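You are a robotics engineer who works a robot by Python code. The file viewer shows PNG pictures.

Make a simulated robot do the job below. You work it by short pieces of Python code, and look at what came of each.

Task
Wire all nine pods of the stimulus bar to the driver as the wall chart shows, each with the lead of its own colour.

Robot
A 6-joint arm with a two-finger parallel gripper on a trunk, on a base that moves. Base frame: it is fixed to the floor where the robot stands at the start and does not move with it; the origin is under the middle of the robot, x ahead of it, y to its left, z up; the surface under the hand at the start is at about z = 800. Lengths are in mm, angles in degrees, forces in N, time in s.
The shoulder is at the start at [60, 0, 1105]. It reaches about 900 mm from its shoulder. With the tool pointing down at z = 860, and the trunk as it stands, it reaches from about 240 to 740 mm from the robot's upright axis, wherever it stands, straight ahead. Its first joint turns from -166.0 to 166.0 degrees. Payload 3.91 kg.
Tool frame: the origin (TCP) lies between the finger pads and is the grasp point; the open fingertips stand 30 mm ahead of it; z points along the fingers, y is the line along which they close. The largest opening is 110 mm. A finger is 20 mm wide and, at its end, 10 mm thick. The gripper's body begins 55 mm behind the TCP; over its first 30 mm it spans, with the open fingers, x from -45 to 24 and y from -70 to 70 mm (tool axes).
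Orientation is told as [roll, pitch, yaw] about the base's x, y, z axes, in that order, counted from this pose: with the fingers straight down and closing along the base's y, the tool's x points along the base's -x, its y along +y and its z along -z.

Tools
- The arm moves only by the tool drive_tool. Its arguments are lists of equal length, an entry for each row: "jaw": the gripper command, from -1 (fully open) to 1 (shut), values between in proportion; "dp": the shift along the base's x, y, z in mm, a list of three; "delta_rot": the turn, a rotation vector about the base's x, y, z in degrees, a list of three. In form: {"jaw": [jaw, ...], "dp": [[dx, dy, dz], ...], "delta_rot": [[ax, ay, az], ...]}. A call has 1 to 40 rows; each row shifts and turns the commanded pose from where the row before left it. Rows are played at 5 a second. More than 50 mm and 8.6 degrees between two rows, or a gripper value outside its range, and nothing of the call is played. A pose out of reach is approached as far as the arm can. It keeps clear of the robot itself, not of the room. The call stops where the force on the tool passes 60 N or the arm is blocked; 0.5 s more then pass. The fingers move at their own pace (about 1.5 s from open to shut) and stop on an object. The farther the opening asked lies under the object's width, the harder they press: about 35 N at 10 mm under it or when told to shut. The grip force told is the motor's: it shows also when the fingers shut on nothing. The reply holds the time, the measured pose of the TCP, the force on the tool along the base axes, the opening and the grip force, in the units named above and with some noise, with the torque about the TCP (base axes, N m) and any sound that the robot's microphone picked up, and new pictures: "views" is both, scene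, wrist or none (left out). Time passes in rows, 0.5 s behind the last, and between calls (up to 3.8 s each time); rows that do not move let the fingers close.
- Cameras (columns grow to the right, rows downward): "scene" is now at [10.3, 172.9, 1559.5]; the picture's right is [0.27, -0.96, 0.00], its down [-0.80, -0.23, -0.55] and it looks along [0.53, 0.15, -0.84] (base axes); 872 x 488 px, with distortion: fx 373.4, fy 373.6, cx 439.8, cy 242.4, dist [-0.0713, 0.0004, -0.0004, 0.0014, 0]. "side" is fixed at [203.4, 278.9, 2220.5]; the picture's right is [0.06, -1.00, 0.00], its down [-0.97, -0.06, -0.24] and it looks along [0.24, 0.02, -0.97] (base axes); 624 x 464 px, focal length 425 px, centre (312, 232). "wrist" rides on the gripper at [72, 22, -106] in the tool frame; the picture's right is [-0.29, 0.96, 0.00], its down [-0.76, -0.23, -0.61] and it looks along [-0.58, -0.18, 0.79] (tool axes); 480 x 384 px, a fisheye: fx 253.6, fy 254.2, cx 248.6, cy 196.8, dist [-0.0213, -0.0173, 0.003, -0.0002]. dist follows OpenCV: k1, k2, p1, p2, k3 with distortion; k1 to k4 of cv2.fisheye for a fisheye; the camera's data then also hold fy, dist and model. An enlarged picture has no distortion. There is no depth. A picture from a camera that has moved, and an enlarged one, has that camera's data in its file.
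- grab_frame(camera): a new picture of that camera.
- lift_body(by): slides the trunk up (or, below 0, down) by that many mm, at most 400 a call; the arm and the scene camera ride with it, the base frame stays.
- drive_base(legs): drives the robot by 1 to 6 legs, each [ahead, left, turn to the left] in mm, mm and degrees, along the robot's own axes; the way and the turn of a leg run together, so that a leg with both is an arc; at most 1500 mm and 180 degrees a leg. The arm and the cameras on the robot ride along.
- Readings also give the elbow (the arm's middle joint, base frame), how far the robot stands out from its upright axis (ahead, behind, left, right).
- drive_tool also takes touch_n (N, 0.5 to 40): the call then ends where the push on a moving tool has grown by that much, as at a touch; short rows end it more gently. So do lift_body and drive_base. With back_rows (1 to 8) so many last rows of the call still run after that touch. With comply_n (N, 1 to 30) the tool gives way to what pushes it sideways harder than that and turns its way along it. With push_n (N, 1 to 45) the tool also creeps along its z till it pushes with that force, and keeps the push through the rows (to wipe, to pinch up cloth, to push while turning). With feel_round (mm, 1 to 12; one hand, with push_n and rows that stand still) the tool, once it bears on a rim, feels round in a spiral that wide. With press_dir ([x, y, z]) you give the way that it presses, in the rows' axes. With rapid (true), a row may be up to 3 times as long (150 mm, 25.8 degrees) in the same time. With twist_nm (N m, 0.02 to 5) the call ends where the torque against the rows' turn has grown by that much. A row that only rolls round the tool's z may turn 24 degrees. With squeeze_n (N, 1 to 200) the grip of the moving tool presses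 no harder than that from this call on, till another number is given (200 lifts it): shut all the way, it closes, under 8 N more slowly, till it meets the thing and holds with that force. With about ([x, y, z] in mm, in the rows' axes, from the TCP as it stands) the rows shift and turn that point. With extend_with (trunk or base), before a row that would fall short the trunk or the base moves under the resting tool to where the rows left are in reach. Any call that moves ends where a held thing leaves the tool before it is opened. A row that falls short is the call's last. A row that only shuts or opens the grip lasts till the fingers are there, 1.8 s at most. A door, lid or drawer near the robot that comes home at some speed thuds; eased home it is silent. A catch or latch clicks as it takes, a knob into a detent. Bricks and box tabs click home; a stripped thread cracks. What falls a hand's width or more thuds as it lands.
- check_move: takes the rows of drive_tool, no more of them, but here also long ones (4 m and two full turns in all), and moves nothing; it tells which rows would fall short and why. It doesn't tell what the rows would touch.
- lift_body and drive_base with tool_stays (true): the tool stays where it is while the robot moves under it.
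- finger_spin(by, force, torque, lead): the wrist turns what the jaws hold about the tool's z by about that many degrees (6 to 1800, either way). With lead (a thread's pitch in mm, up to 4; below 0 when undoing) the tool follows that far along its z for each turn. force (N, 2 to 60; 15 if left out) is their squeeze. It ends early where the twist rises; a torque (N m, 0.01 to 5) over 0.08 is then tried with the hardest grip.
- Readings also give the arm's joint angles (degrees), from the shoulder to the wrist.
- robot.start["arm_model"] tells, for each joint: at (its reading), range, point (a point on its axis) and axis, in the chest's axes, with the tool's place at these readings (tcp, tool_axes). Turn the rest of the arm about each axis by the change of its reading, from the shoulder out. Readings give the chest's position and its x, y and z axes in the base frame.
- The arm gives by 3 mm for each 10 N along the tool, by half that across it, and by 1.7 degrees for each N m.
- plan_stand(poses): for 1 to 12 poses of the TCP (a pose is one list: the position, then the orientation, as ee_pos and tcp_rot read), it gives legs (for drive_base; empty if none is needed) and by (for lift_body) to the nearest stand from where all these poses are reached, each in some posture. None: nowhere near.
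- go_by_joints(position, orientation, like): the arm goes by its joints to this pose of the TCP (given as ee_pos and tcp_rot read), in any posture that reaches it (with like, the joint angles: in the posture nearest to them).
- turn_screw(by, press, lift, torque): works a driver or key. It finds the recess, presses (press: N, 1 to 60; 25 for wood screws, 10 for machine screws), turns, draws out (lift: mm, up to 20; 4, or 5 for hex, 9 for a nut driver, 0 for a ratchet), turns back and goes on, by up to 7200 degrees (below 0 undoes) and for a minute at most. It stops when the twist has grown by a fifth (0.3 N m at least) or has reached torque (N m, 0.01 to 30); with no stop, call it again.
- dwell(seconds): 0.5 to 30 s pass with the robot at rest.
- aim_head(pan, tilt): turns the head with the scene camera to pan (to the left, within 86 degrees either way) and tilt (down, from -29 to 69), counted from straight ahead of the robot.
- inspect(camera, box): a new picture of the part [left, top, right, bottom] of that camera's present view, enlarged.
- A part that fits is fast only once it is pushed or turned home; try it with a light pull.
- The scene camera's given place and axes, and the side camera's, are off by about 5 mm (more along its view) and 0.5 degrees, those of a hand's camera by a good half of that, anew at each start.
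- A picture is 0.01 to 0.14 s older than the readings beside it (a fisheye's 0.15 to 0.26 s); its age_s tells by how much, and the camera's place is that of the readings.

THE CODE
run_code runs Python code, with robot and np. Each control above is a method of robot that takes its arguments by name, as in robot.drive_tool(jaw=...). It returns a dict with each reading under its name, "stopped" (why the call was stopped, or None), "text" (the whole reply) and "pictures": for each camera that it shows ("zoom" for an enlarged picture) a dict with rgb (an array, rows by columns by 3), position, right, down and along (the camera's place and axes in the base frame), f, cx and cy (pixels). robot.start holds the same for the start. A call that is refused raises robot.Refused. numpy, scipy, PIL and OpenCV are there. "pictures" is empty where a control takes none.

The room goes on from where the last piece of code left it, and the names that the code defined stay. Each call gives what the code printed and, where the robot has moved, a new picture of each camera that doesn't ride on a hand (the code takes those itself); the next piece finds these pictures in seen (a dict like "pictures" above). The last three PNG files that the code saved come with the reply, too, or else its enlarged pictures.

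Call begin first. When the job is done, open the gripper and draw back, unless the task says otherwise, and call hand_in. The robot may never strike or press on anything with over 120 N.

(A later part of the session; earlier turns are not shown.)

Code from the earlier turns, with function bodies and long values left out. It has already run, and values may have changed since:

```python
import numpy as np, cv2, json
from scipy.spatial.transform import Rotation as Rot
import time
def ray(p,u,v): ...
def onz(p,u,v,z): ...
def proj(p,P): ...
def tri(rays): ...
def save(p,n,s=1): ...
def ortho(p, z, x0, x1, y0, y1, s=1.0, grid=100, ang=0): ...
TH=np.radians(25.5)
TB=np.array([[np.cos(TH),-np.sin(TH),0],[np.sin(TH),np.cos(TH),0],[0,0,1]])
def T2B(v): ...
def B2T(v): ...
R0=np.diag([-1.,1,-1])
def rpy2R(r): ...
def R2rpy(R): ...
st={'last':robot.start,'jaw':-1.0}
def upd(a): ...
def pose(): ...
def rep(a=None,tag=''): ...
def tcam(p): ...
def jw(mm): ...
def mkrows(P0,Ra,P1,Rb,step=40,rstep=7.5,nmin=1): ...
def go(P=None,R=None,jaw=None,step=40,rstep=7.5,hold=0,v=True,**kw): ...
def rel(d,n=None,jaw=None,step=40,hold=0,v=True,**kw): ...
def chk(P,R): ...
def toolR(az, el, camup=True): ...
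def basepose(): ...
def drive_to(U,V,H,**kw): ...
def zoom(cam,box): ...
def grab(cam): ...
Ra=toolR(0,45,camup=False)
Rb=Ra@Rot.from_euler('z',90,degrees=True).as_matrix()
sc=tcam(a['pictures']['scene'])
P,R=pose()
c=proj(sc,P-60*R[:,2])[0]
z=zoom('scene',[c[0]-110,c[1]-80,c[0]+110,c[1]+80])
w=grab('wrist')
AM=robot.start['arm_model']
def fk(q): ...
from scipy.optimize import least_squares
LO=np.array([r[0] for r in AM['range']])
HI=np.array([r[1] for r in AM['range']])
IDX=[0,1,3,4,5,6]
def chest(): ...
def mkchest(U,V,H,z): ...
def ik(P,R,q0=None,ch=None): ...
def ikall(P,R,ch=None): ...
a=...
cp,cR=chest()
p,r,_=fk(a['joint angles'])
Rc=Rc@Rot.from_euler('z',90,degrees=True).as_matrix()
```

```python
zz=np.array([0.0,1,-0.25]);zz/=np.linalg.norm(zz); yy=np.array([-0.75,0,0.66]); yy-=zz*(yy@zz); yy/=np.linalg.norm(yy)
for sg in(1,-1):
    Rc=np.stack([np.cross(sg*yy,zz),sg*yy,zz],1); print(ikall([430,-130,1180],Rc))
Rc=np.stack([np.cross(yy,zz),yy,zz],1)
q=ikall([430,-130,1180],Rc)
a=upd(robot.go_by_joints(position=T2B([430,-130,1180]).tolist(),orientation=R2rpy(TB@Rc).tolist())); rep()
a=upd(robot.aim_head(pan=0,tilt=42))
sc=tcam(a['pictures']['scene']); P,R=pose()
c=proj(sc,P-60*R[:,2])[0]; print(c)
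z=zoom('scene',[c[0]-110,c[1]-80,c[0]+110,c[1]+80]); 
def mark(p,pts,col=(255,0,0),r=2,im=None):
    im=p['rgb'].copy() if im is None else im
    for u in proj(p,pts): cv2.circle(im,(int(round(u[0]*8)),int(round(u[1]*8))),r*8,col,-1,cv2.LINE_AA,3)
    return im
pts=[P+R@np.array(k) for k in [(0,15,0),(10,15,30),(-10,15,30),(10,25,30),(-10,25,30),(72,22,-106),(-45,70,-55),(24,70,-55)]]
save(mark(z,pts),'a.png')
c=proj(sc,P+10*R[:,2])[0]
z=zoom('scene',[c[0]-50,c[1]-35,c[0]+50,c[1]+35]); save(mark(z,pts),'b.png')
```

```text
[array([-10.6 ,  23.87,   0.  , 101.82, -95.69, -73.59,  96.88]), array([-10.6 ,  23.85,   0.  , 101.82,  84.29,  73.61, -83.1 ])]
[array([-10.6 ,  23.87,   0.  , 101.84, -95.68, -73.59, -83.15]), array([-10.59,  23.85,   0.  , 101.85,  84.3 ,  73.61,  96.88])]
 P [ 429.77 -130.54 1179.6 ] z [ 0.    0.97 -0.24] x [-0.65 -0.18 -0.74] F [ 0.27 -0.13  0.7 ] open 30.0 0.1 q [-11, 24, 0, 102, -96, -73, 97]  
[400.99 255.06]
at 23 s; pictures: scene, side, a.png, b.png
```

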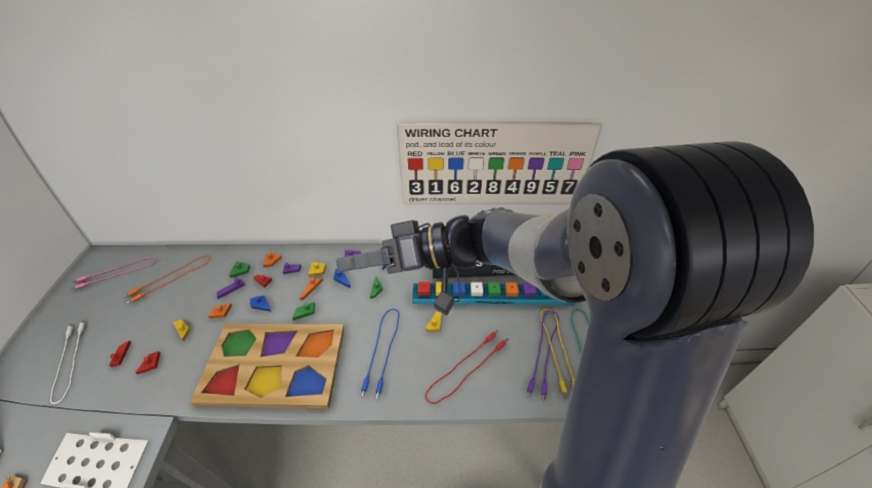

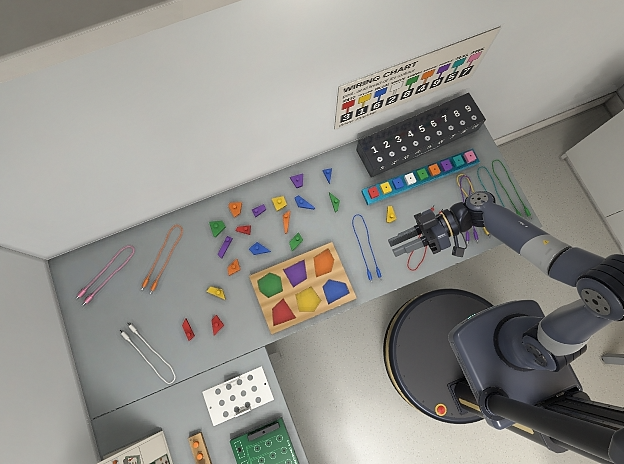

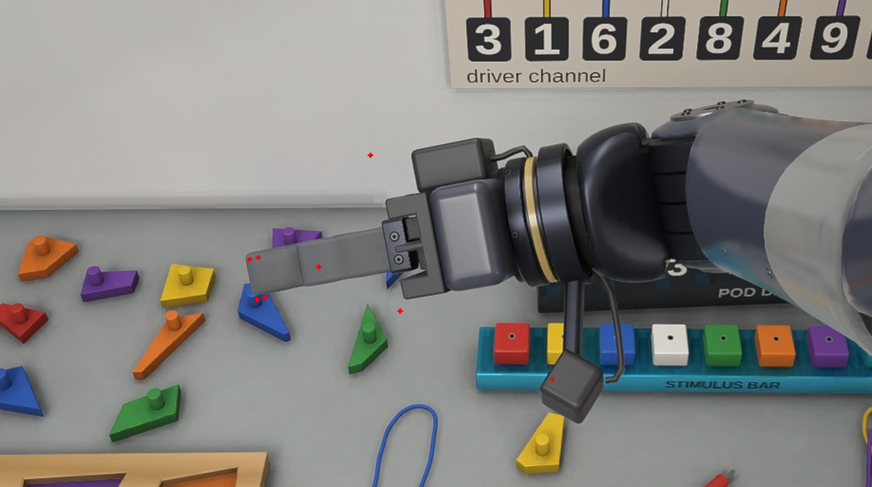

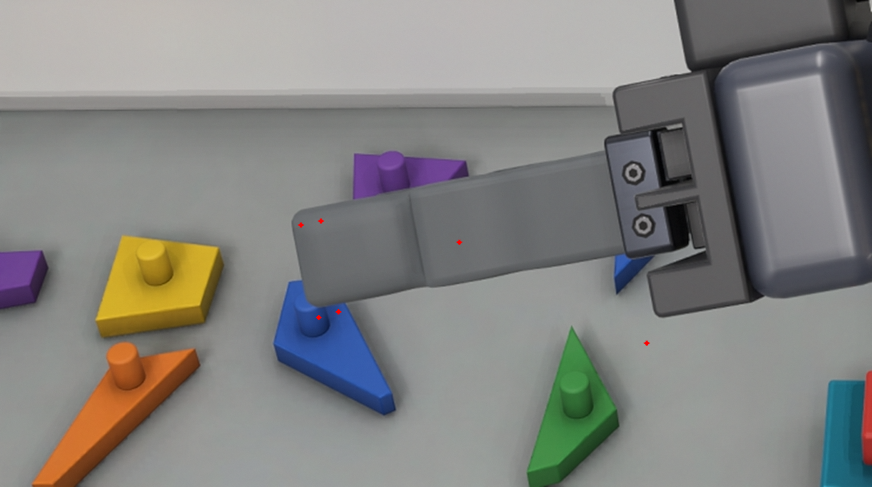

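```python
def gj(P,R,like=None,v=True):
    kw={} if like is None else {'like':[float(x) for x in like]}
    a=upd(robot.go_by_joints(position=T2B(P).tolist(),orientation=R2rpy(TB@R).tolist(),**kw))
    if v: rep(a)
    return a
def look(cam,X,half=30,base=None):
    b=base or grab(cam); c=proj(b,X)[0]; d=np.linalg.norm(np.array(X)-b['position'])
    H,W=b['rgb'].shape[:2]; h=max(half/d*b['f'],H/12); w=h*W/H
    c=np.clip(c,[w,h],[W-w,H-h])
    return zoom(cam,np.round([c[0]-w,c[1]-h,c[0]+w,c[1]+h]))
Rd=toolR(0,70,camup=False)
q,e=ik([660,-400,980],Rd,[0,30,0,90,0,50,0]); print(q,e)
gj([660,-400,980],Rd,q)
robot.dwell(seconds=0.5)
w=grab('wrist'); save(w,'a.png',2)
z=look('wrist',[678,-350,835],40,w); save(z,'b.png',2); print(z['rgb'].shape,z['f'])
z=look('wrist',[530,-390,807],40,w); save(z,'c.png',2)
```

```text
[ 0.15 48.73  0.   71.49  0.26 39.77 -0.6 ] 2.4388993122901983e-13
 P [ 660.09 -400.71  980.5 ] z [ 0.34  0.   -0.94] x [-0.94 -0.   -0.34] F [-0.18 -0.14 -0.1 ] open 30.0 0.1 q [0, 48, 0, 72, 0, 40, 0]  
(480, 480, 3) 927.4
at 27 s; pictures: scene, side, a.png, b.png, c.png
```

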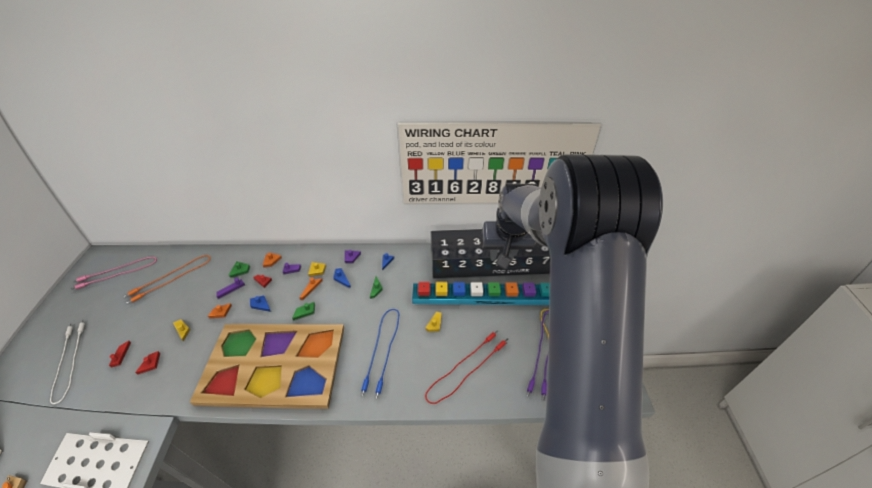

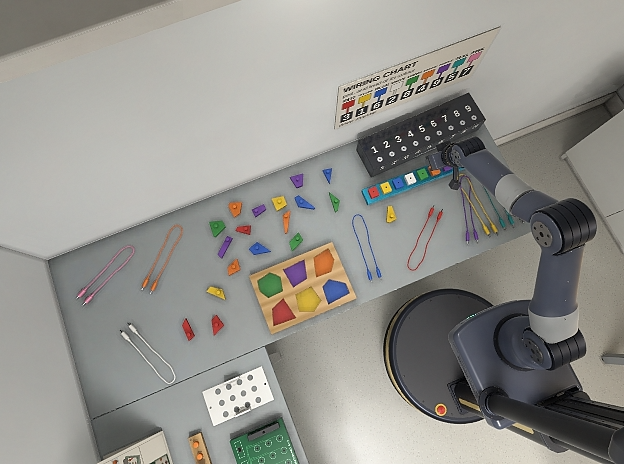

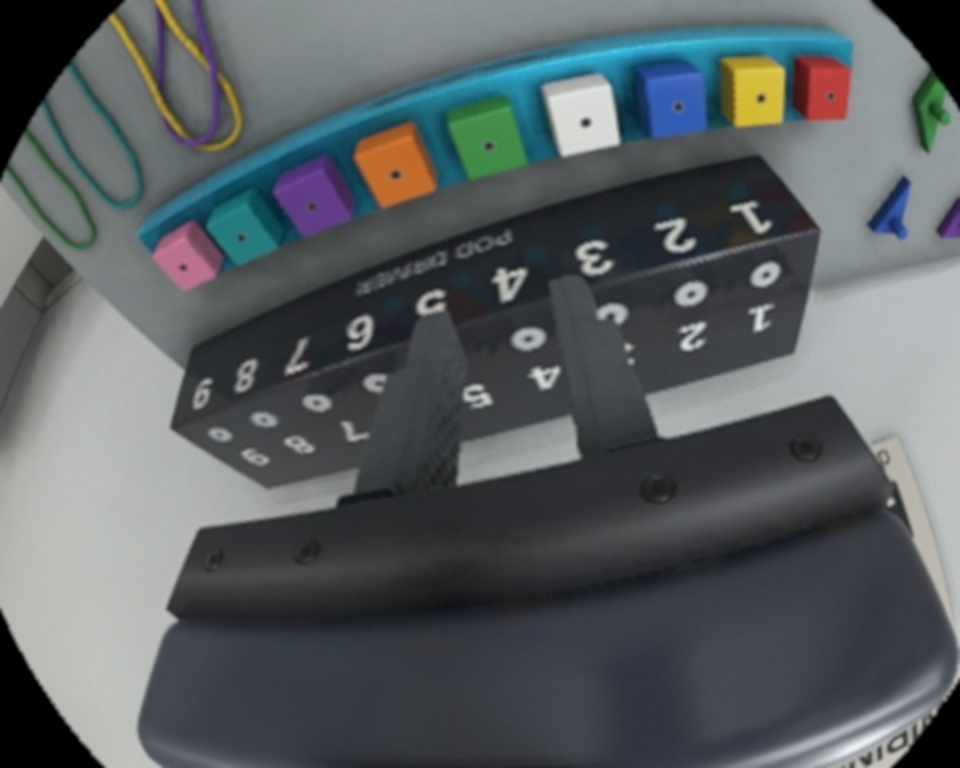

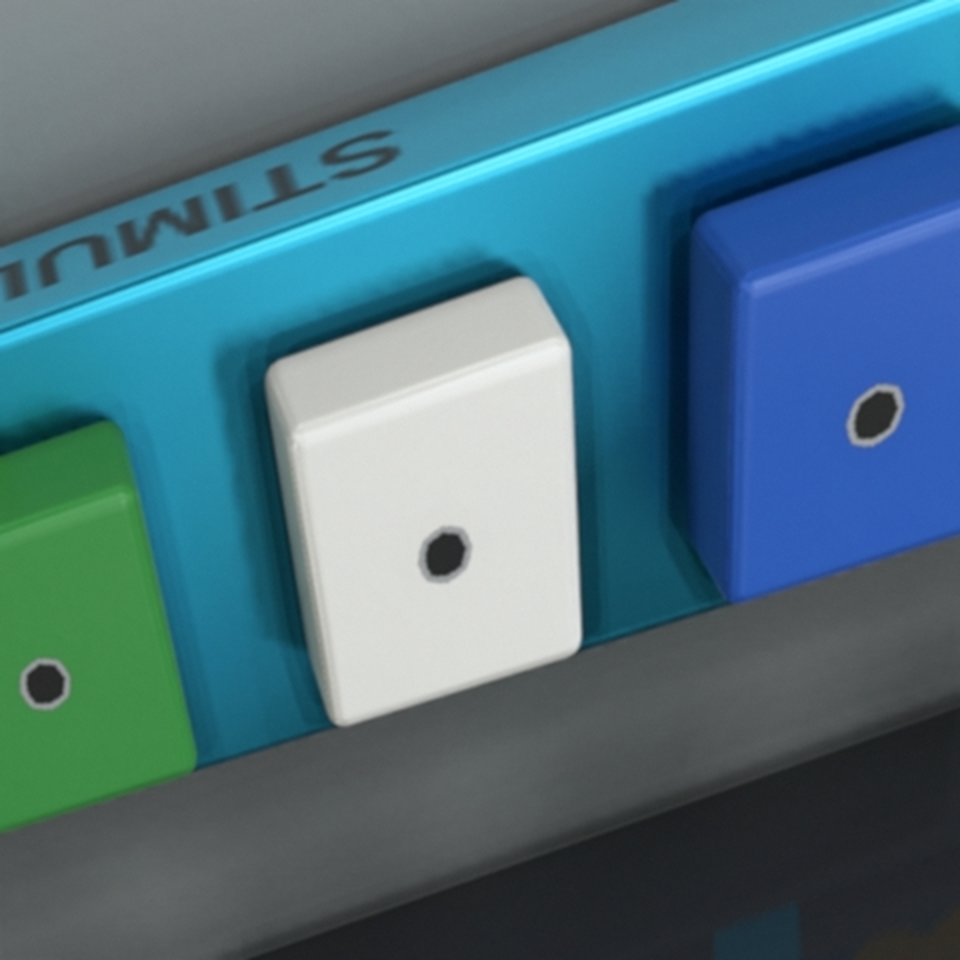

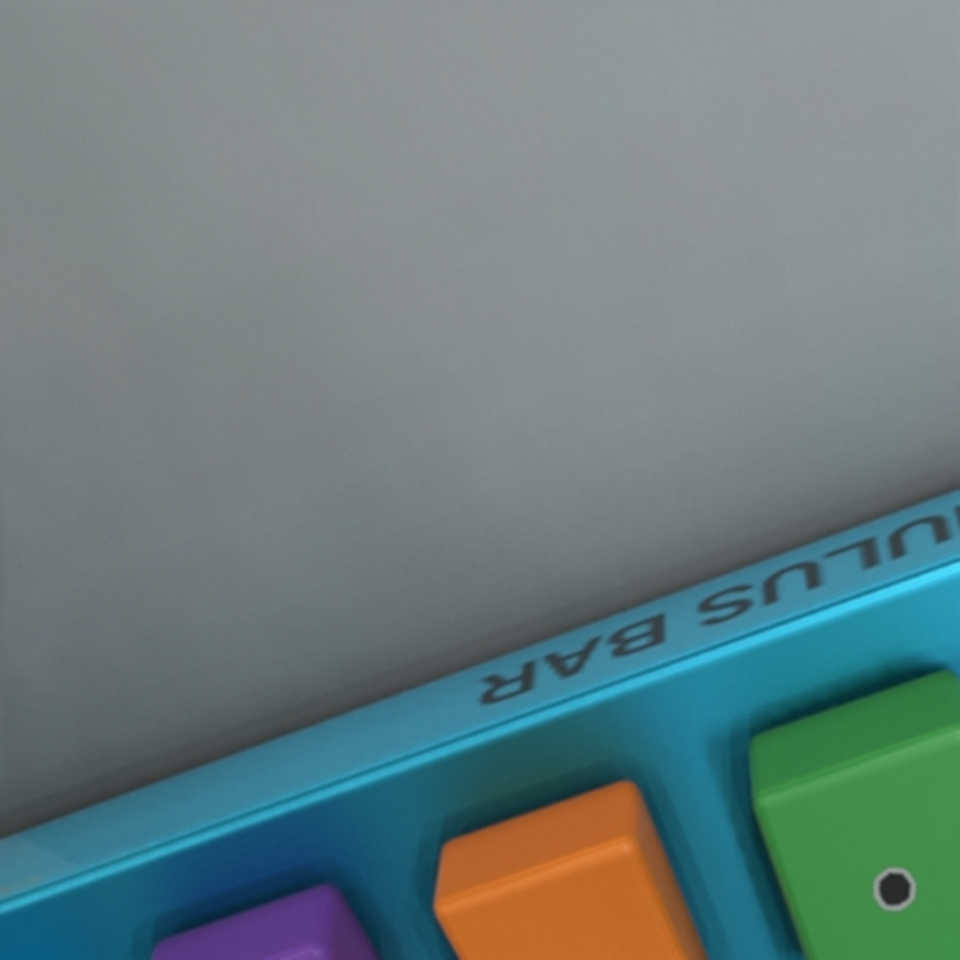

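```python
pr=onz(w,831/2,96/2,835); pp=onz(w,183/2,267/2,835); c1=onz(w,765/2,274/2,880); c9=onz(w,110,435/2,880)
print(pr,pp,c1,c9)
SOCK=np.r_[np.linspace(pr,pp,9),np.linspace(c1,c9,9)]
def rect(p,X,half=12,s=10,ex=(0,-1,0),ey=(-1,0,0)):
    n=int(2*half*s); g=(np.arange(n)-(n-1)/2)/s; uu,vv=np.meshgrid(g,g)
    P=np.array(X)+uu[...,None]*np.array(ex)+vv[...,None]*np.array(ey)
    q=proj(p,P.reshape(-1,3)).reshape(n,n,2).astype(np.float32)
    return cv2.remap(p['rgb'],q[...,0],q[...,1],cv2.INTER_CUBIC),P
def findhole(p,X,half=12):
    im,P=rect(p,X,half); g=im.astype(np.float32).max(2)
    yy,xx=np.mgrid[-26:27,-26:27]; r=np.hypot(xx,yy)/10
    t=np.clip((r-1.7)/0.5,0,1).astype(np.float32); m=(r<2.6).astype(np.float32)
    sc=cv2.matchTemplate(g,t,cv2.TM_CCOEFF_NORMED,mask=m); sc[~np.isfinite(sc)]=0
    sd=cv2.matchTemplate(g,(t-(t*m).sum()/m.sum())*m,cv2.TM_CCORR)/m.sum()
    sc[sd<3]=0
    i,j=np.unravel_index(np.argmax(sc),sc.shape)
    return P[i+26,j+26],float(sc[i,j]),im
OBS=[]
def observe(ids=range(18)):
    robot.dwell(seconds=0.5); a=upd(robot.dwell(seconds=0.5)); w=grab('wrist'); P,R=pose(); out=[]
    for i in ids:
        c=proj(w,SOCK[i])[0]
        if not(40<c[0]<440 and 25<c[1]<250-0.12*c[0]+20): continue
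        z=look('wrist',SOCK[i],20,w); X,s,im=findhole(z,SOCK[i])
        if s>0.8:
            d=X-z['position']; d/=np.linalg.norm(d)
            OBS.append((i,P.copy(),R.copy(),R.T@d,R.T@(z['position']-P))); out.append((i,np.round(X[:2]-SOCK[i][:2],1).tolist(),round(s,2)))
    print(out)
t0=time.time(); observe(); print(time.time()-t0)
```

```text
[ 680.02 -203.71  835.  ] [ 673.35 -585.    835.  ] [ 764.01 -266.69  880.  ] [ 783.68 -635.53  880.  ]
[(0, [-0.4, 0.1], 0.95), (1, [-0.1, 0.2], 0.87), (2, [-0.0, 0.1], 0.81), (6, [0.1, 0.1], 0.81), (7, [0.2, 0.0], 0.86), (8, [0.2, 0.1], 0.89), (9, [1.0, 1.2], 0.94), (10, [0.8, 1.1], 0.91), (11, [0.6, 0.9], 0.9), (12, [0.5, 0.9], 0.88), (14, [0.4, 0.6], 0.91), (15, [-0.0, 0.5], 0.91), (16, [-0.1, 0.4], 0.93), (17, [-0.2, 0.4], 0.94)]
14.284055471420288
at 28 s; pictures: scene, side, 056_zoom.png, 057_zoom.png, 058_zoom.png
```

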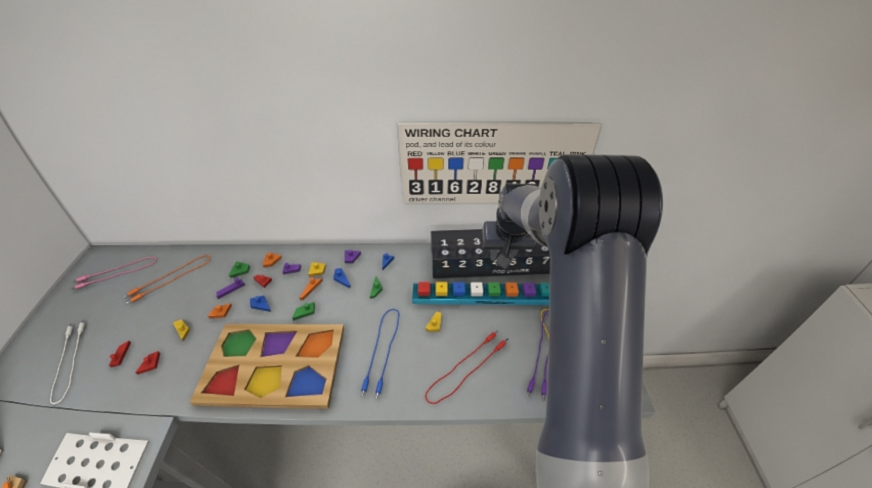

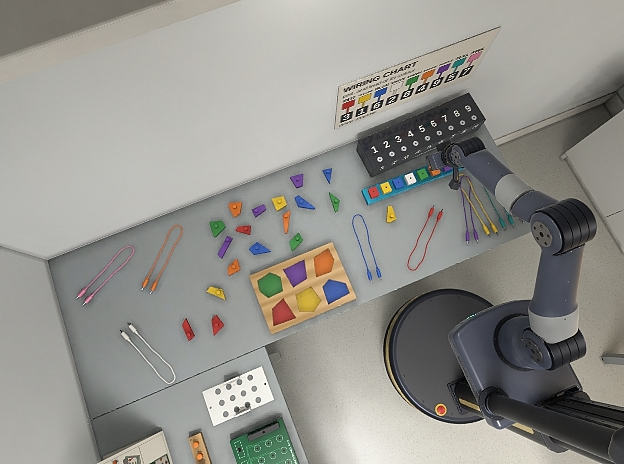

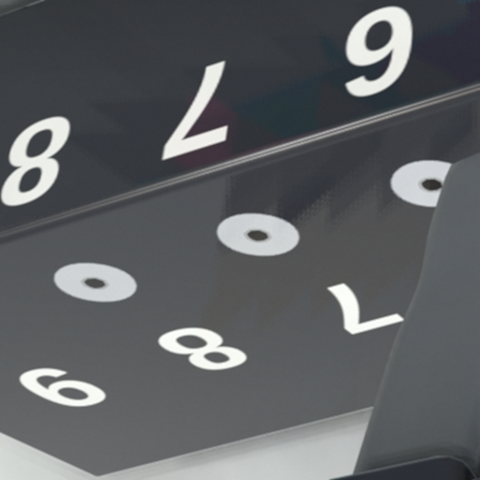

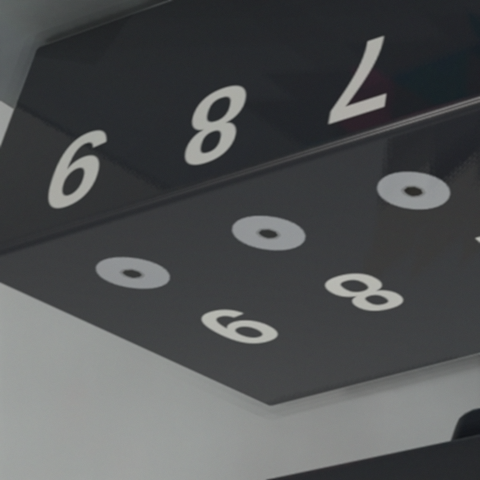

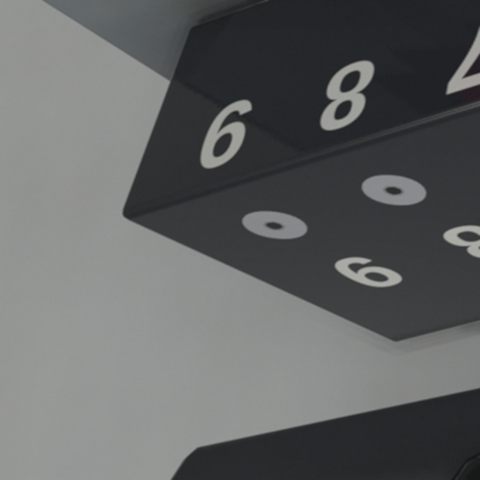

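```python
_fh=findhole
def findhole(p,X,half=12):
    im,P=rect(p,X,half); g=im.astype(np.float32).mean(2)
    yy,xx=np.mgrid[-24:25,-24:25]; r=np.hypot(xx,yy)/10
    t=np.clip((r-1.6)/0.5,0,1).astype(np.float32); m=(r<2.4).astype(np.float32)
    sc=cv2.matchTemplate(g,t,cv2.TM_CCOEFF_NORMED,mask=m); sc[~np.isfinite(sc)]=0
    sd=cv2.matchTemplate(g,((t-(t*m).sum()/m.sum())*m).astype(np.float32),cv2.TM_CCORR)/m.sum()
    sc[sd<3]=0
    i,j=np.unravel_index(np.argmax(sc),sc.shape)
    return P[i+24,j+24],float(sc[i,j]),im
observe()
def gik(P,R,q0=None):
    q,e=ik(P,R,q0)
    assert e<1,(q,e)
    return gj(P,R,q)
for P_,R_ in [([680,-300,960],toolR(0,55,False)),([680,-520,960],toolR(0,55,False)),([690,-330,950],toolR(50,75,False)),([690,-500,950],toolR(-50,75,False)),([640,-400,960],toolR(0,70,True))]:
    q,e=ik(P_,R_,[0,40,0,80,0,40,0 if R_[2,0]<0 else 160]); print(q,e)
    if e<1: gj(P_,R_,q); observe()
save(grab('wrist'),'a.png')
```

```text
[(0, [-0.4, 0.1], 0.94), (1, [-0.1, 0.2], 0.81), (8, [0.2, 0.1], 0.85), (9, [1.0, 1.2], 0.91), (10, [0.9, 1.1], 0.85), (11, [0.6, 0.9], 0.86), (14, [0.4, 0.6], 0.86), (15, [-0.0, 0.4], 0.87), (16, [-0.1, 0.4], 0.91), (17, [-0.2, 0.4], 0.93)]
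[-11.25  50.65   0.    77.23 -19.98  18.63  28.04] 2.1999170973468857e-13
 P [ 680.85 -299.82  959.1 ] z [ 0.57  0.   -0.82] x [-0.82 -0.   -0.57] F [-0.98 -0.2   0.1 ] open 30.0 0.0 q [-11, 51, 0, 77, -20, 19, 28]  
[(12, [3.6, -3.4], 0.83), (13, [4.0, -4.6], 0.88), (14, [4.0, -6.1], 0.9), (15, [4.0, -7.1], 0.91), (16, [4.0, -8.5], 0.91), (17, [4.0, -9.5], 0.83)]
[ 13.59  51.33   0.    75.85  23.61  20.15 -33.72] 1.3515225936952006e-13
 P [ 680.92 -520.33  959.6 ] z [ 0.57  0.   -0.82] x [-0.82  0.   -0.57] F [0.48 0.77 0.  ] open 30.0 0.0 q [14, 51, 0, 76, 24, 21, -34]  
[(10, [2.0, 3.8], 0.93), (11, [1.9, 2.9], 0.91), (12, [1.8, 2.2], 0.85), (16, [1.6, -0.5], 0.8), (17, [1.5, -1.1], 0.85)]
[ -2.85  59.84   0.    54.29  13.24  56.29 -53.88] 5.688486849608704e-11
 P [ 691.1 -329.2  950.4] z [ 0.16  0.19 -0.97] x [-0.62 -0.74 -0.25] F [0.13 0.27 0.3 ] open 30.0 0.1 q [-3, 60, 0, 54, 13, 56, -54]  
[(13, [-1.0, 1.4], 0.86)]
[  5.75  60.21   0.    53.52 -12.5   55.96  50.06] 2.014320228741162e-11
 P [ 691.05 -499.79  951.2 ] z [ 0.16 -0.2  -0.97] x [-0.63  0.74 -0.26] F [ 0.14 -0.18 -0.3 ] open 30.0 0.1 q [6, 60, 0, 54, -13, 56, 50]  
[(12, [2.0, -1.1], 0.81), (17, [2.5, -5.2], 0.83)]
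[  1.49  47.75   0.    77.71   6.03  34.31 172.  ] 11.232550879624313
at 41 s; pictures: scene, side, a.png
```

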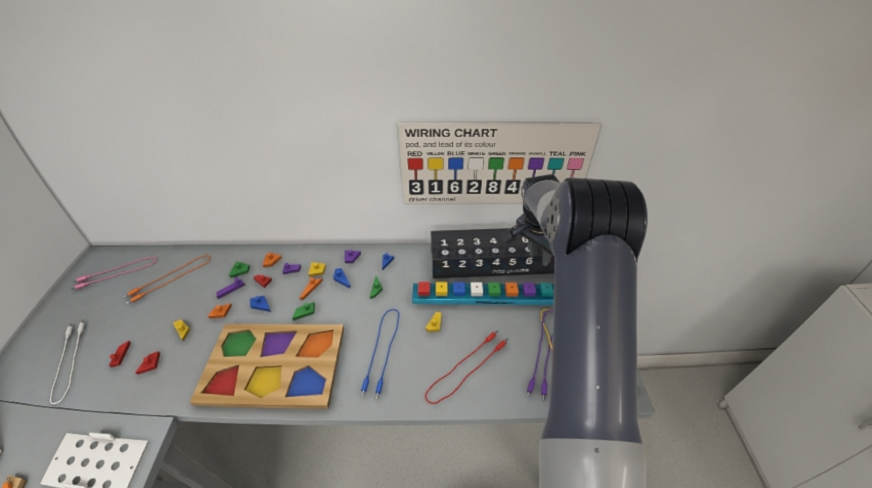

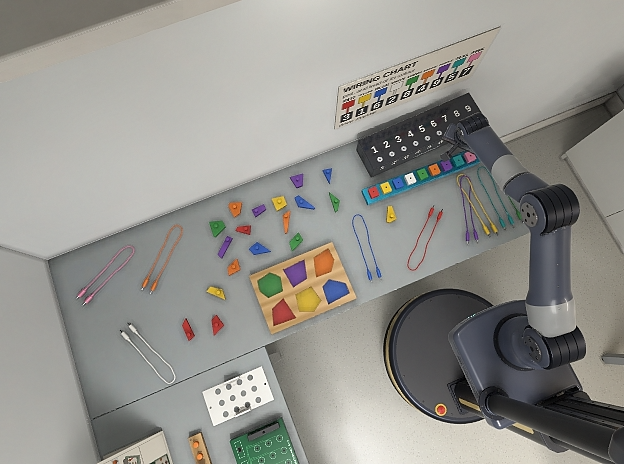

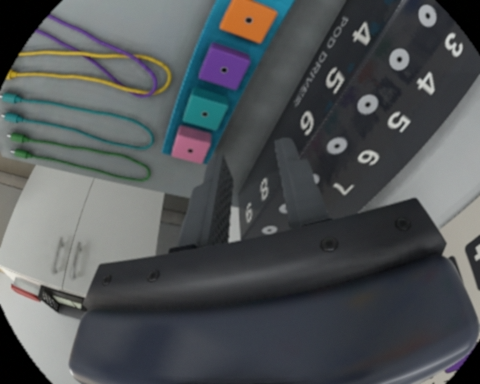

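```python
w=grab('wrist'); ims=[]
for i in [5,6,7,8,11,12,13,14]:
    z=look('wrist',SOCK[i],20,w); X,s,im=findhole(z,SOCK[i]); ims.append(im); print(i,X-SOCK[i],s)
save(np.vstack([np.hstack(ims[:4]),np.hstack(ims[4:])]),'a.png')
print(OBS[0][4],OBS[-1][4])
```

```text
5 [-2.35 -1.55  0.  ] 0.6085060834884644
6 [-2.25 -2.15  0.  ] 0.6186240315437317
7 [-2.25 -2.95  0.  ] 0.6229857206344604
8 [-1.65 -3.65  0.  ] 0.6790085434913635
11 [ 2.05 -0.45  0.  ] 0.86765456199646
12 [ 2.05 -1.05  0.  ] 0.8092416524887085
13 [ 2.15 -1.65  0.  ] 0.7455787658691406
14 [ 2.25 -2.45  0.  ] 0.7486701011657715
[  71.78   21.57 -103.58] [  72.22   20.55 -105.98]
at 41 s; pictures: a.png
```

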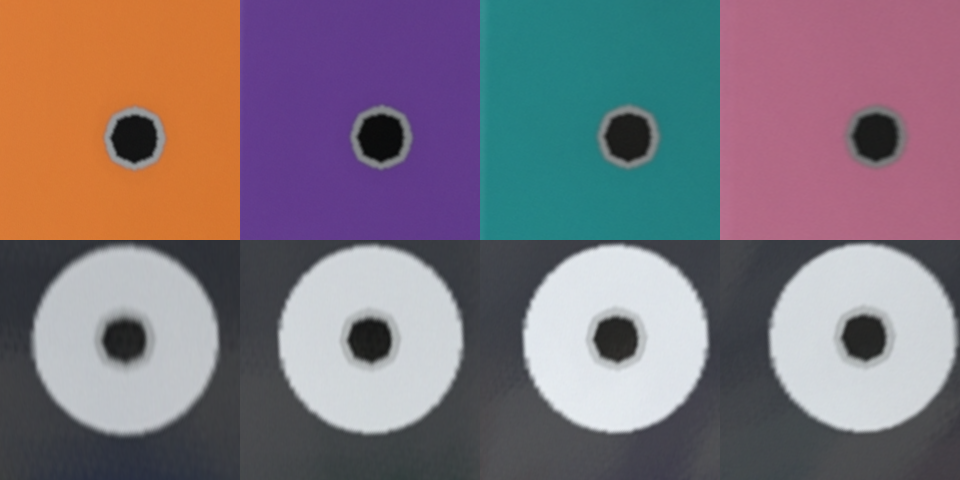

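```python
def findhole(p,X,half=14):
    im,P=rect(p,X,half); g=im.astype(np.float32).mean(2)
    yy,xx=np.mgrid[-29:30,-29:30]; r=np.hypot(xx,yy)/10
    t=np.clip((r-2.1)/0.5,0,1).astype(np.float32); m=(r<2.9).astype(np.float32)
    sc=cv2.matchTemplate(g,t,cv2.TM_CCOEFF_NORMED,mask=m); sc[~np.isfinite(sc)]=0
    sd=cv2.matchTemplate(g,((t-(t*m).sum()/m.sum())*m).astype(np.float32),cv2.TM_CCORR)/m.sum()
    sc[sd<3]=0
    i,j=np.unravel_index(np.argmax(sc),sc.shape)
    return P[i+29,j+29],float(sc[i,j]),im
def camR(p):
    return Rot.from_matrix(np.stack([p['right'],p['down'],p['along']],1)).as_matrix()
OBS=[];VIEWS=[]
SOCK[9:,2]=878
def observe(ids=range(18)):
    a=upd(robot.dwell(seconds=0.8)); w=grab('wrist'); P,R=pose(); out=[]
    VIEWS.append((P,R,w['position'],camR(w),a['joint angles'],chest()))
    for i in ids:
        c=proj(w,SOCK[i])[0]
        if not(40<c[0]<440 and 15<c[1]<270-0.12*c[0]): continue
        z=look('wrist',SOCK[i],20,w); X,s,im=findhole(z,SOCK[i])
        if s>0.8:
            d=X-z['position']; d/=np.linalg.norm(d)
            OBS.append((i,len(VIEWS)-1,camR(z).T@d)); out.append((i,np.round(X[:2]-SOCK[i][:2],1).tolist(),round(s,2)))
    print(R.T@(w['position']-P),out)
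observe()
for P_,R_ in [([680,-520,960],toolR(0,55,False)),([660,-400,980],toolR(0,70,False)),([680,-300,960],toolR(0,55,False)),([690,-330,950],toolR(50,75,False)),([620,-400,960],toolR(70,80,False)@Rot.from_euler('z',-70,degrees=True).as_matrix()),([640,-400,900],toolR(0,55,False))]:
    q,e=ik(P_,R_,[0,40,0,80,0,40,0]); print(q,e)
    if e<1: gj(P_,R_,q); observe()
save(grab('wrist'),'a.png')
```

```text
[  72.22   20.55 -105.98] [(5, [-1.9, -1.4], 0.98), (6, [-1.8, -2.1], 0.98), (7, [-1.8, -2.9], 0.98), (8, [-1.6, -3.5], 0.98), (12, [3.6, -0.9], 0.97), (13, [3.9, -2.1], 0.98), (14, [4.0, -3.6], 0.98), (17, [4.1, -8.1], 0.97)]
[ 13.55  51.28   0.    75.93  23.55  20.1  -33.65] 2.5596941028125657e-13
 P [ 679.98 -519.99  960.1 ] z [ 0.57  0.   -0.82] x [-0.82 -0.   -0.57] F [0.62 0.59 0.1 ] open 30.0 0.1 q [14, 51, 0, 76, 24, 20, -34]  
[  72.22   21.32 -105.46] [(6, [1.1, 4.8], 0.98), (7, [1.4, 4.0], 0.98), (8, [1.2, 3.0], 0.98), (10, [5.6, 7.4], 0.92), (11, [5.8, 6.1], 0.95), (12, [5.8, 4.6], 0.97), (13, [5.8, 3.1], 0.97), (15, [6.0, 0.1], 0.98), (16, [5.9, -1.5], 0.97), (17, [5.8, -3.0], 0.97)]
[ 0.02 48.43  0.   71.85  0.15 39.69 -0.4 ] 2.780632080873568e-13
 P [ 659.31 -399.34  979.9 ] z [ 0.34 -0.01 -0.94] x [-0.94 -0.   -0.34] F [-0.19  0.53 -0.2 ] open 30.0 0.0 q [0, 48, 0, 72, 0, 40, 0]  
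[  70.68   20.09 -105.35] [(0, [1.0, -0.2], 0.87), (1, [1.1, -0.2], 0.97), (2, [1.2, -0.4], 0.98), (3, [1.2, -0.9], 0.98), (4, [1.4, -1.1], 0.98), (5, [1.5, -1.4], 0.98), (6, [1.4, -1.9], 0.98), (7, [1.5, -2.4], 0.97), (8, [1.5, -2.8], 0.97), (9, [5.6, 2.6], 0.95), (10, [5.8, 1.6], 0.97), (11, [5.6, 0.4], 0.81), (12, [5.5, -0.8], 0.98), (14, [5.8, -3.1], 0.93), (15, [5.6, -4.5], 0.97), (16, [5.5, -5.8], 0.96), (17, [5.5, -7.0], 0.95)]
[-11.25  50.66   0.    77.23 -19.98  18.63  28.04] 1.7321169872747312e-13
 P [ 680.19 -300.28  959.3 ] z [ 0.57 -0.   -0.82] x [-0.82 -0.   -0.57] F [-0.09  0.27 -0.1 ] open 30.0 0.1 q [-11, 51, 0, 77, -20, 19, 28]  
[  73.05   22.11 -106.93] [(0, [-0.5, -2.2], 0.98), (1, [-0.5, -3.1], 0.98), (2, [-0.4, -3.9], 0.98), (3, [-0.2, -4.8], 0.98), (4, [-0.1, -5.6], 0.98), (5, [-0.2, -6.2], 0.97), (6, [-0.1, -7.1], 0.94), (9, [4.4, 1.1], 0.97), (10, [4.4, -0.2], 0.98), (11, [4.1, -1.6], 0.97), (12, [4.0, -2.9], 0.97), (13, [4.1, -4.4], 0.96), (14, [4.1, -5.9], 0.95), (15, [4.0, -7.1], 0.92), (16, [4.0, -8.6], 0.9), (17, [4.0, -10.0], 0.89)]
[ -2.78  59.83   0.    54.29  13.29  56.3  -53.97] 2.989738300923284e-13
 P [ 690.12 -329.39  949.6 ] z [ 0.16  0.2  -0.97] x [-0.62 -0.74 -0.26] F [-0.77  0.25  0.8 ] open 30.0 0.0 q [-3, 60, 0, 54, 13, 56, -54]  
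[  72.1    22.18 -107.28] [(0, [-4.4, 4.1], 0.98), (1, [-4.2, 3.2], 0.98), (2, [-4.2, 2.4], 0.98), (3, [-4.1, 1.6], 0.97), (4, [-4.1, 0.9], 0.98), (5, [-4.1, 0.2], 0.98), (9, [2.0, 5.6], 0.98), (11, [1.6, 2.4], 0.98), (12, [1.5, 1.1], 0.98), (13, [1.1, -0.4], 0.96)]
[   3.57   51.86    0.     67.4    11.31   58.4  -149.6 ] 3.7676589174990184e-13
 P [ 620.66 -399.52  959.  ] z [ 0.06  0.16 -0.99] x [ 0.77 -0.64 -0.06] F [-0.56 -0.95  0.4 ] open 30.0 0.0 q [4, 52, 0, 67, 11, 59, -149]  
[  73.25   22.22 -107.57] [(0, [-8.6, 2.2], 0.95), (1, [-8.6, 1.7], 0.97), (2, [-8.5, 1.1], 0.98), (3, [-8.5, 0.8], 0.98), (4, [-8.4, 0.4], 0.9), (5, [-8.4, 0.1], 0.98), (9, [-2.6, 1.4], 0.96), (10, [-2.9, 0.4], 0.96), (11, [-3.0, -0.6], 0.96), (12, [-3.2, -1.4], 0.96)]
[ 0.1  52.82  0.   88.18  3.24  3.98 -3.53] 1.768134475996074e-13
 P [ 639.4  -399.49  899.1 ] z [ 0.58 -0.   -0.82] x [-0.82  0.   -0.58] F [ 0.32 -0.49 -0.5 ] open 30.0 0.1 q [0, 53, 0, 88, 3, 4, -3]  
[  70.74   22.   -105.86] [(1, [7.5, 7.2], 0.96), (2, [7.5, 4.8], 0.98), (3, [7.8, 2.4], 0.97), (4, [7.6, -0.1], 0.97), (5, [7.5, -2.4], 0.97), (6, [7.4, -4.6], 0.97), (7, [7.4, -7.0], 0.96), (8, [7.4, -9.1], 0.95)]
at 59 s; pictures: scene, side, a.png
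```

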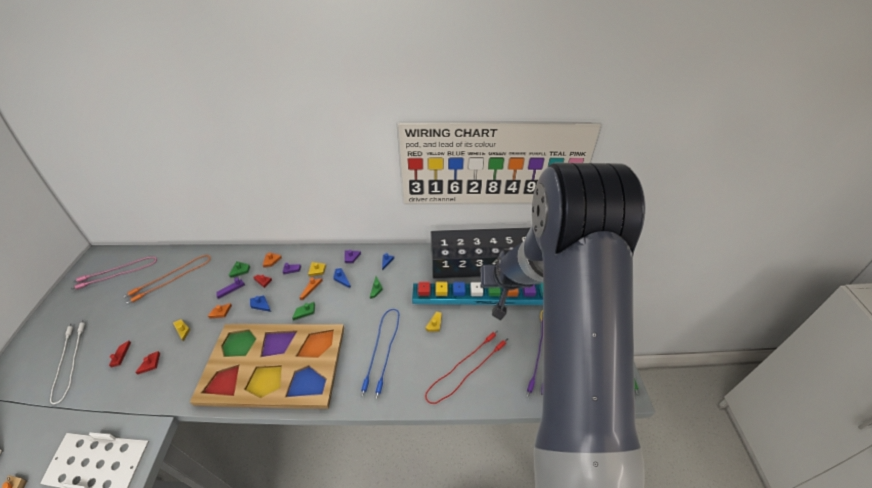

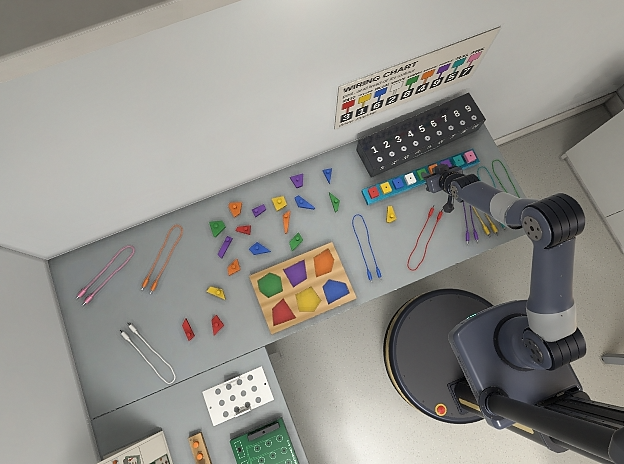

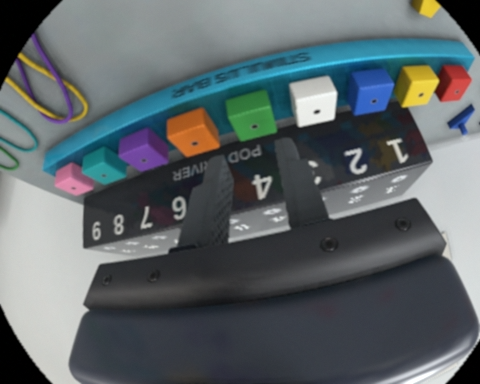

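```python
Rc_nom=np.stack([[-0.29,0.96,0],[-0.76,-0.23,-0.61],[-0.58,-0.18,0.79]],1)
RC=Rot.from_matrix([v[1].T@v[3] for v in VIEWS]).mean().as_matrix(); PC=np.mean([v[1].T@(v[2]-v[0]) for v in VIEWS],0)
print(RC,PC); print([np.round(Rot.from_matrix(RC.T@v[1].T@v[3]).as_rotvec(degrees=True),2).tolist() for v in VIEWS])
def socks(x): return np.r_[np.linspace([x[0],x[1],x[4]],[x[2],x[3],x[4]],9),np.linspace([x[5],x[6],x[9]],[x[7],x[8],x[9]],9)]
x0=np.r_[SOCK[0,:2],SOCK[8,:2],838,SOCK[9,:2],SOCK[17,:2],880,np.zeros(6)]
def res(x,mode):
    S_=socks(x); dR=Rot.from_rotvec(x[13:16],degrees=True).as_matrix(); r=[]
    for i,k,d in OBS:
        P,R,cp,cR=VIEWS[k][:4]
        if mode==1: cp=P+R@PC;cR=R@RC
        o=cp+cR@x[10:13]; dd=cR@dR@d; e=S_[i]-o; r+=list(e-dd*(e@dd))
    return np.array(r)
for mode in(1,0):
    s=least_squares(res,x0,args=(mode,)); print(mode,s.x,np.sqrt(np.mean(s.fun**2)*3))
```

```text
[[-0.29 -0.76 -0.58]
 [ 0.96 -0.23 -0.18]
 [-0.   -0.61  0.79]] [  72.04   21.5  -106.34]
[[0.08, -0.0, 0.05], [-0.03, -0.02, -0.09], [-0.08, 0.01, 0.01], [-0.07, 0.04, -0.01], [-0.08, 0.02, -0.09], [0.04, 0.05, 0.08], [0.13, -0.1, 0.06]]
1 [ 672.74 -211.6   668.77 -579.87  840.25  760.68 -267.82  781.72 -635.07  878.94   -2.45   -2.71    1.98    0.18    0.09   -0.24] 0.5964447904067003
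0 [ 673.05 -211.93  669.1  -580.37  839.98  762.03 -267.85  782.34 -635.84  877.85   -3.23   -1.49    2.27    0.54    0.24   -0.21] 0.6502397202477569
at 59 s; pictures: none, as the robot has not moved
```

```python
def res(x,wp,wr):
    S_=socks(x); dR=Rot.from_rotvec(x[13:16],degrees=True).as_matrix(); r=[]
    for i,k,d in OBS:
        cp,cR=CP[k]
        o=cp+cR@x[10:13]; dd=cR@dR@d; e=S_[i]-o; r+=list(e-dd*(e@dd))
    return np.array(r)
def blend(P,R,cp,cR,wp,wr):
    R2=R@RC; cR2=cR@Rot.from_rotvec(wr*Rot.from_matrix(cR.T@R2).as_rotvec()).as_matrix()
    return cp*(1-wp)+wp*(P+R@PC),cR2
for wp,wr in[(0,1),(1,0),(.5,.5),(.5,0),(.5,1)]:
    CP=[blend(*v[:4],wp,wr) for v in VIEWS]
    s=least_squares(res,x0,args=(wp,wr)); print(wp,wr,s.x,np.sqrt(np.mean(s.fun**2)*3))
CP=[blend(*v[:4],.5,.5) for v in VIEWS]; s=least_squares(res,x0,args=(0,0)); XC=s.x; SOCK=socks(XC)
DP=XC[10:13]; DR=Rot.from_rotvec(XC[13:16],degrees=True).as_matrix()
RCt=RC@DR; PCt=PC+RC@DP; print(PCt)
def fixw(p):
    P,R=pose(); cp,cR=blend(P,R,p['position'],camR(p),.5,.5); q=dict(p)
    q['position']=cp+cR@DP; M=cR@DR; q['right'],q['down'],q['along']=M.T
    q['P']=q['position']-M@RCt.T@PCt; q['R']=M@RCt.T
    return q
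def zoom(cam,box):
    p=tcam(robot.inspect(camera=cam,box=[int(b) for b in box])['pictures']['zoom']); return fixw(p) if cam=='wrist' else p
def grab(cam):
    p=tcam(robot.grab_frame(camera=cam)['pictures'][cam]); return fixw(p) if cam=='wrist' else p
def rectg(p,X,half=40,s=10,grid=10):
    im,P=rect(p,X,half,s); o=im.copy(); n=im.shape[0]; X=np.array(X)
    for u in np.arange(np.ceil((X[0]-half)/grid)*grid,X[0]+half,grid):
        r=int(round((X[0]-u)*s+(n-1)/2)); cv2.line(o,(0,r),(n,r),(255,255,0),1)
        for k in(o,im): cv2.putText(k,'%d'%u,(2,r-2),0,0.4,(255,0,0),1)
    for v in np.arange(np.ceil((X[1]-half)/grid)*grid,X[1]+half,grid):
        r=int(round((X[1]-v)*s+(n-1)/2)); cv2.line(o,(r,0),(r,n),(255,255,0),1)
        for k in(o,im): cv2.putText(k,'%d'%v,(r+2,12),0,0.4,(255,0,0),1)
    return cv2.addWeighted(im,0.65,o,0.35,0)
Rr=toolR(-45,60,True); Pq=np.array([505,-360,880])
print(ikall(Pq,Rr))
go([600,-400,960],toolR(0,70,False))
```

```text
0 1 [ 672.24 -212.04  669.39 -579.92  840.74  761.31 -267.57  782.69 -635.36  878.31   -3.36   -1.6     1.99    0.42    0.37   -0.29] 0.6938432684444148
1 0 [ 673.55 -211.49  668.48 -580.31  839.49  761.4  -268.09  781.38 -635.54  878.48   -2.32   -2.59    2.25    0.29   -0.04   -0.16] 0.5685169088044556
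0.5 0.5 [ 672.9  -211.76  668.94 -580.12  840.12  761.36 -267.83  782.03 -635.45  878.39   -2.83   -2.09    2.13    0.36    0.17   -0.23] 0.3786398290115642
0.5 0 [ 673.3  -211.71  668.79 -580.34  839.74  761.71 -267.97  781.86 -635.68  878.16   -2.77   -2.03    2.27    0.42    0.1    -0.19] 0.37110823307657304
0.5 1 [ 672.49 -211.82  669.08 -579.9   840.5   761.   -267.69  782.2  -635.21  878.63   -2.9    -2.14    1.98    0.31    0.23   -0.26] 0.4287125965477889
[  73.21   18.89 -103.39]
[array([-16.74,  48.55,   0.  , 103.14, -65.54,  28.85, -59.56]), array([-16.75,  48.56,   0.  , 103.13, 114.5 , -28.84, 120.39])]
 P [ 602.67 -401.47  959.2 ] z [ 0.34 -0.   -0.94] x [-0.94  0.   -0.34] F [-0.13 -0.05 -0.4 ] open 30.0 0.0 q [0, 44, 0, 86, 0, 31, 0]
at 61 s; pictures: scene, side
```

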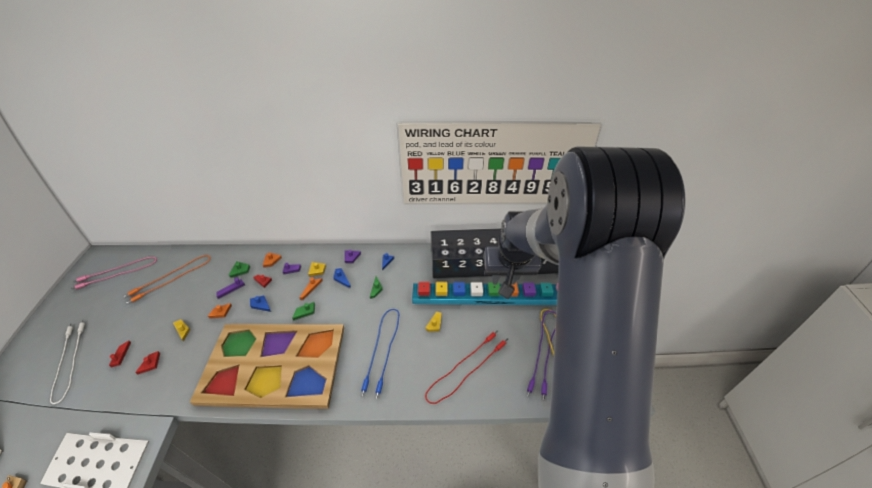

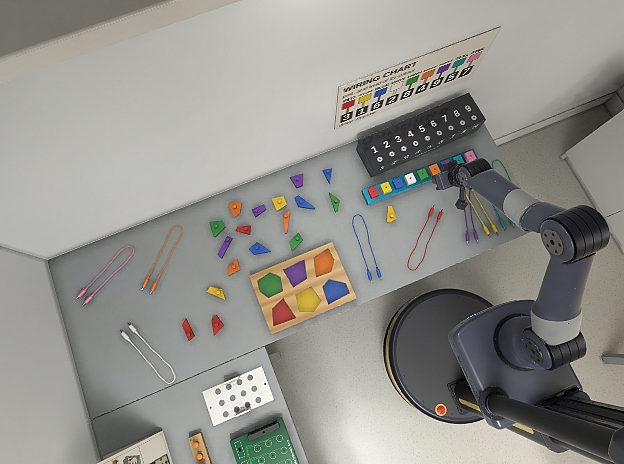

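```python
q,e=ik(Pq,Rr,[-16,48,0,103,-65,28,-59]); gj(Pq,Rr,q)
upd(robot.dwell(seconds=0.5)); rep()
w=grab('wrist'); save(w,'a.png',2); print(w['P'])
X=np.array([530,-390,807]); z=look('wrist',X,45,w); save(z,'b.png',2); save(rectg(z,X,45,10),'c.png'); Z1=z
```

```text
P [ 505.6  -360.15  880.7 ] z [ 0.35 -0.35 -0.87] x [ 0.62 -0.61  0.5 ] F [ 0.54 -0.03  0.5 ] open 30.0 0.1 q [-17, 48, 0, 103, -65, 29, -61]  
 P [ 505.56 -360.47  880.8 ] z [ 0.35 -0.35 -0.87] x [ 0.62 -0.61  0.49] F [0.13 0.27 0.1 ] open 30.0 0.0 q [-16, 48, 0, 103, -65, 29, -61]  
[ 505.35 -361.44  880.38]
at 63 s; pictures: scene, side, a.png, b.png, c.png
```

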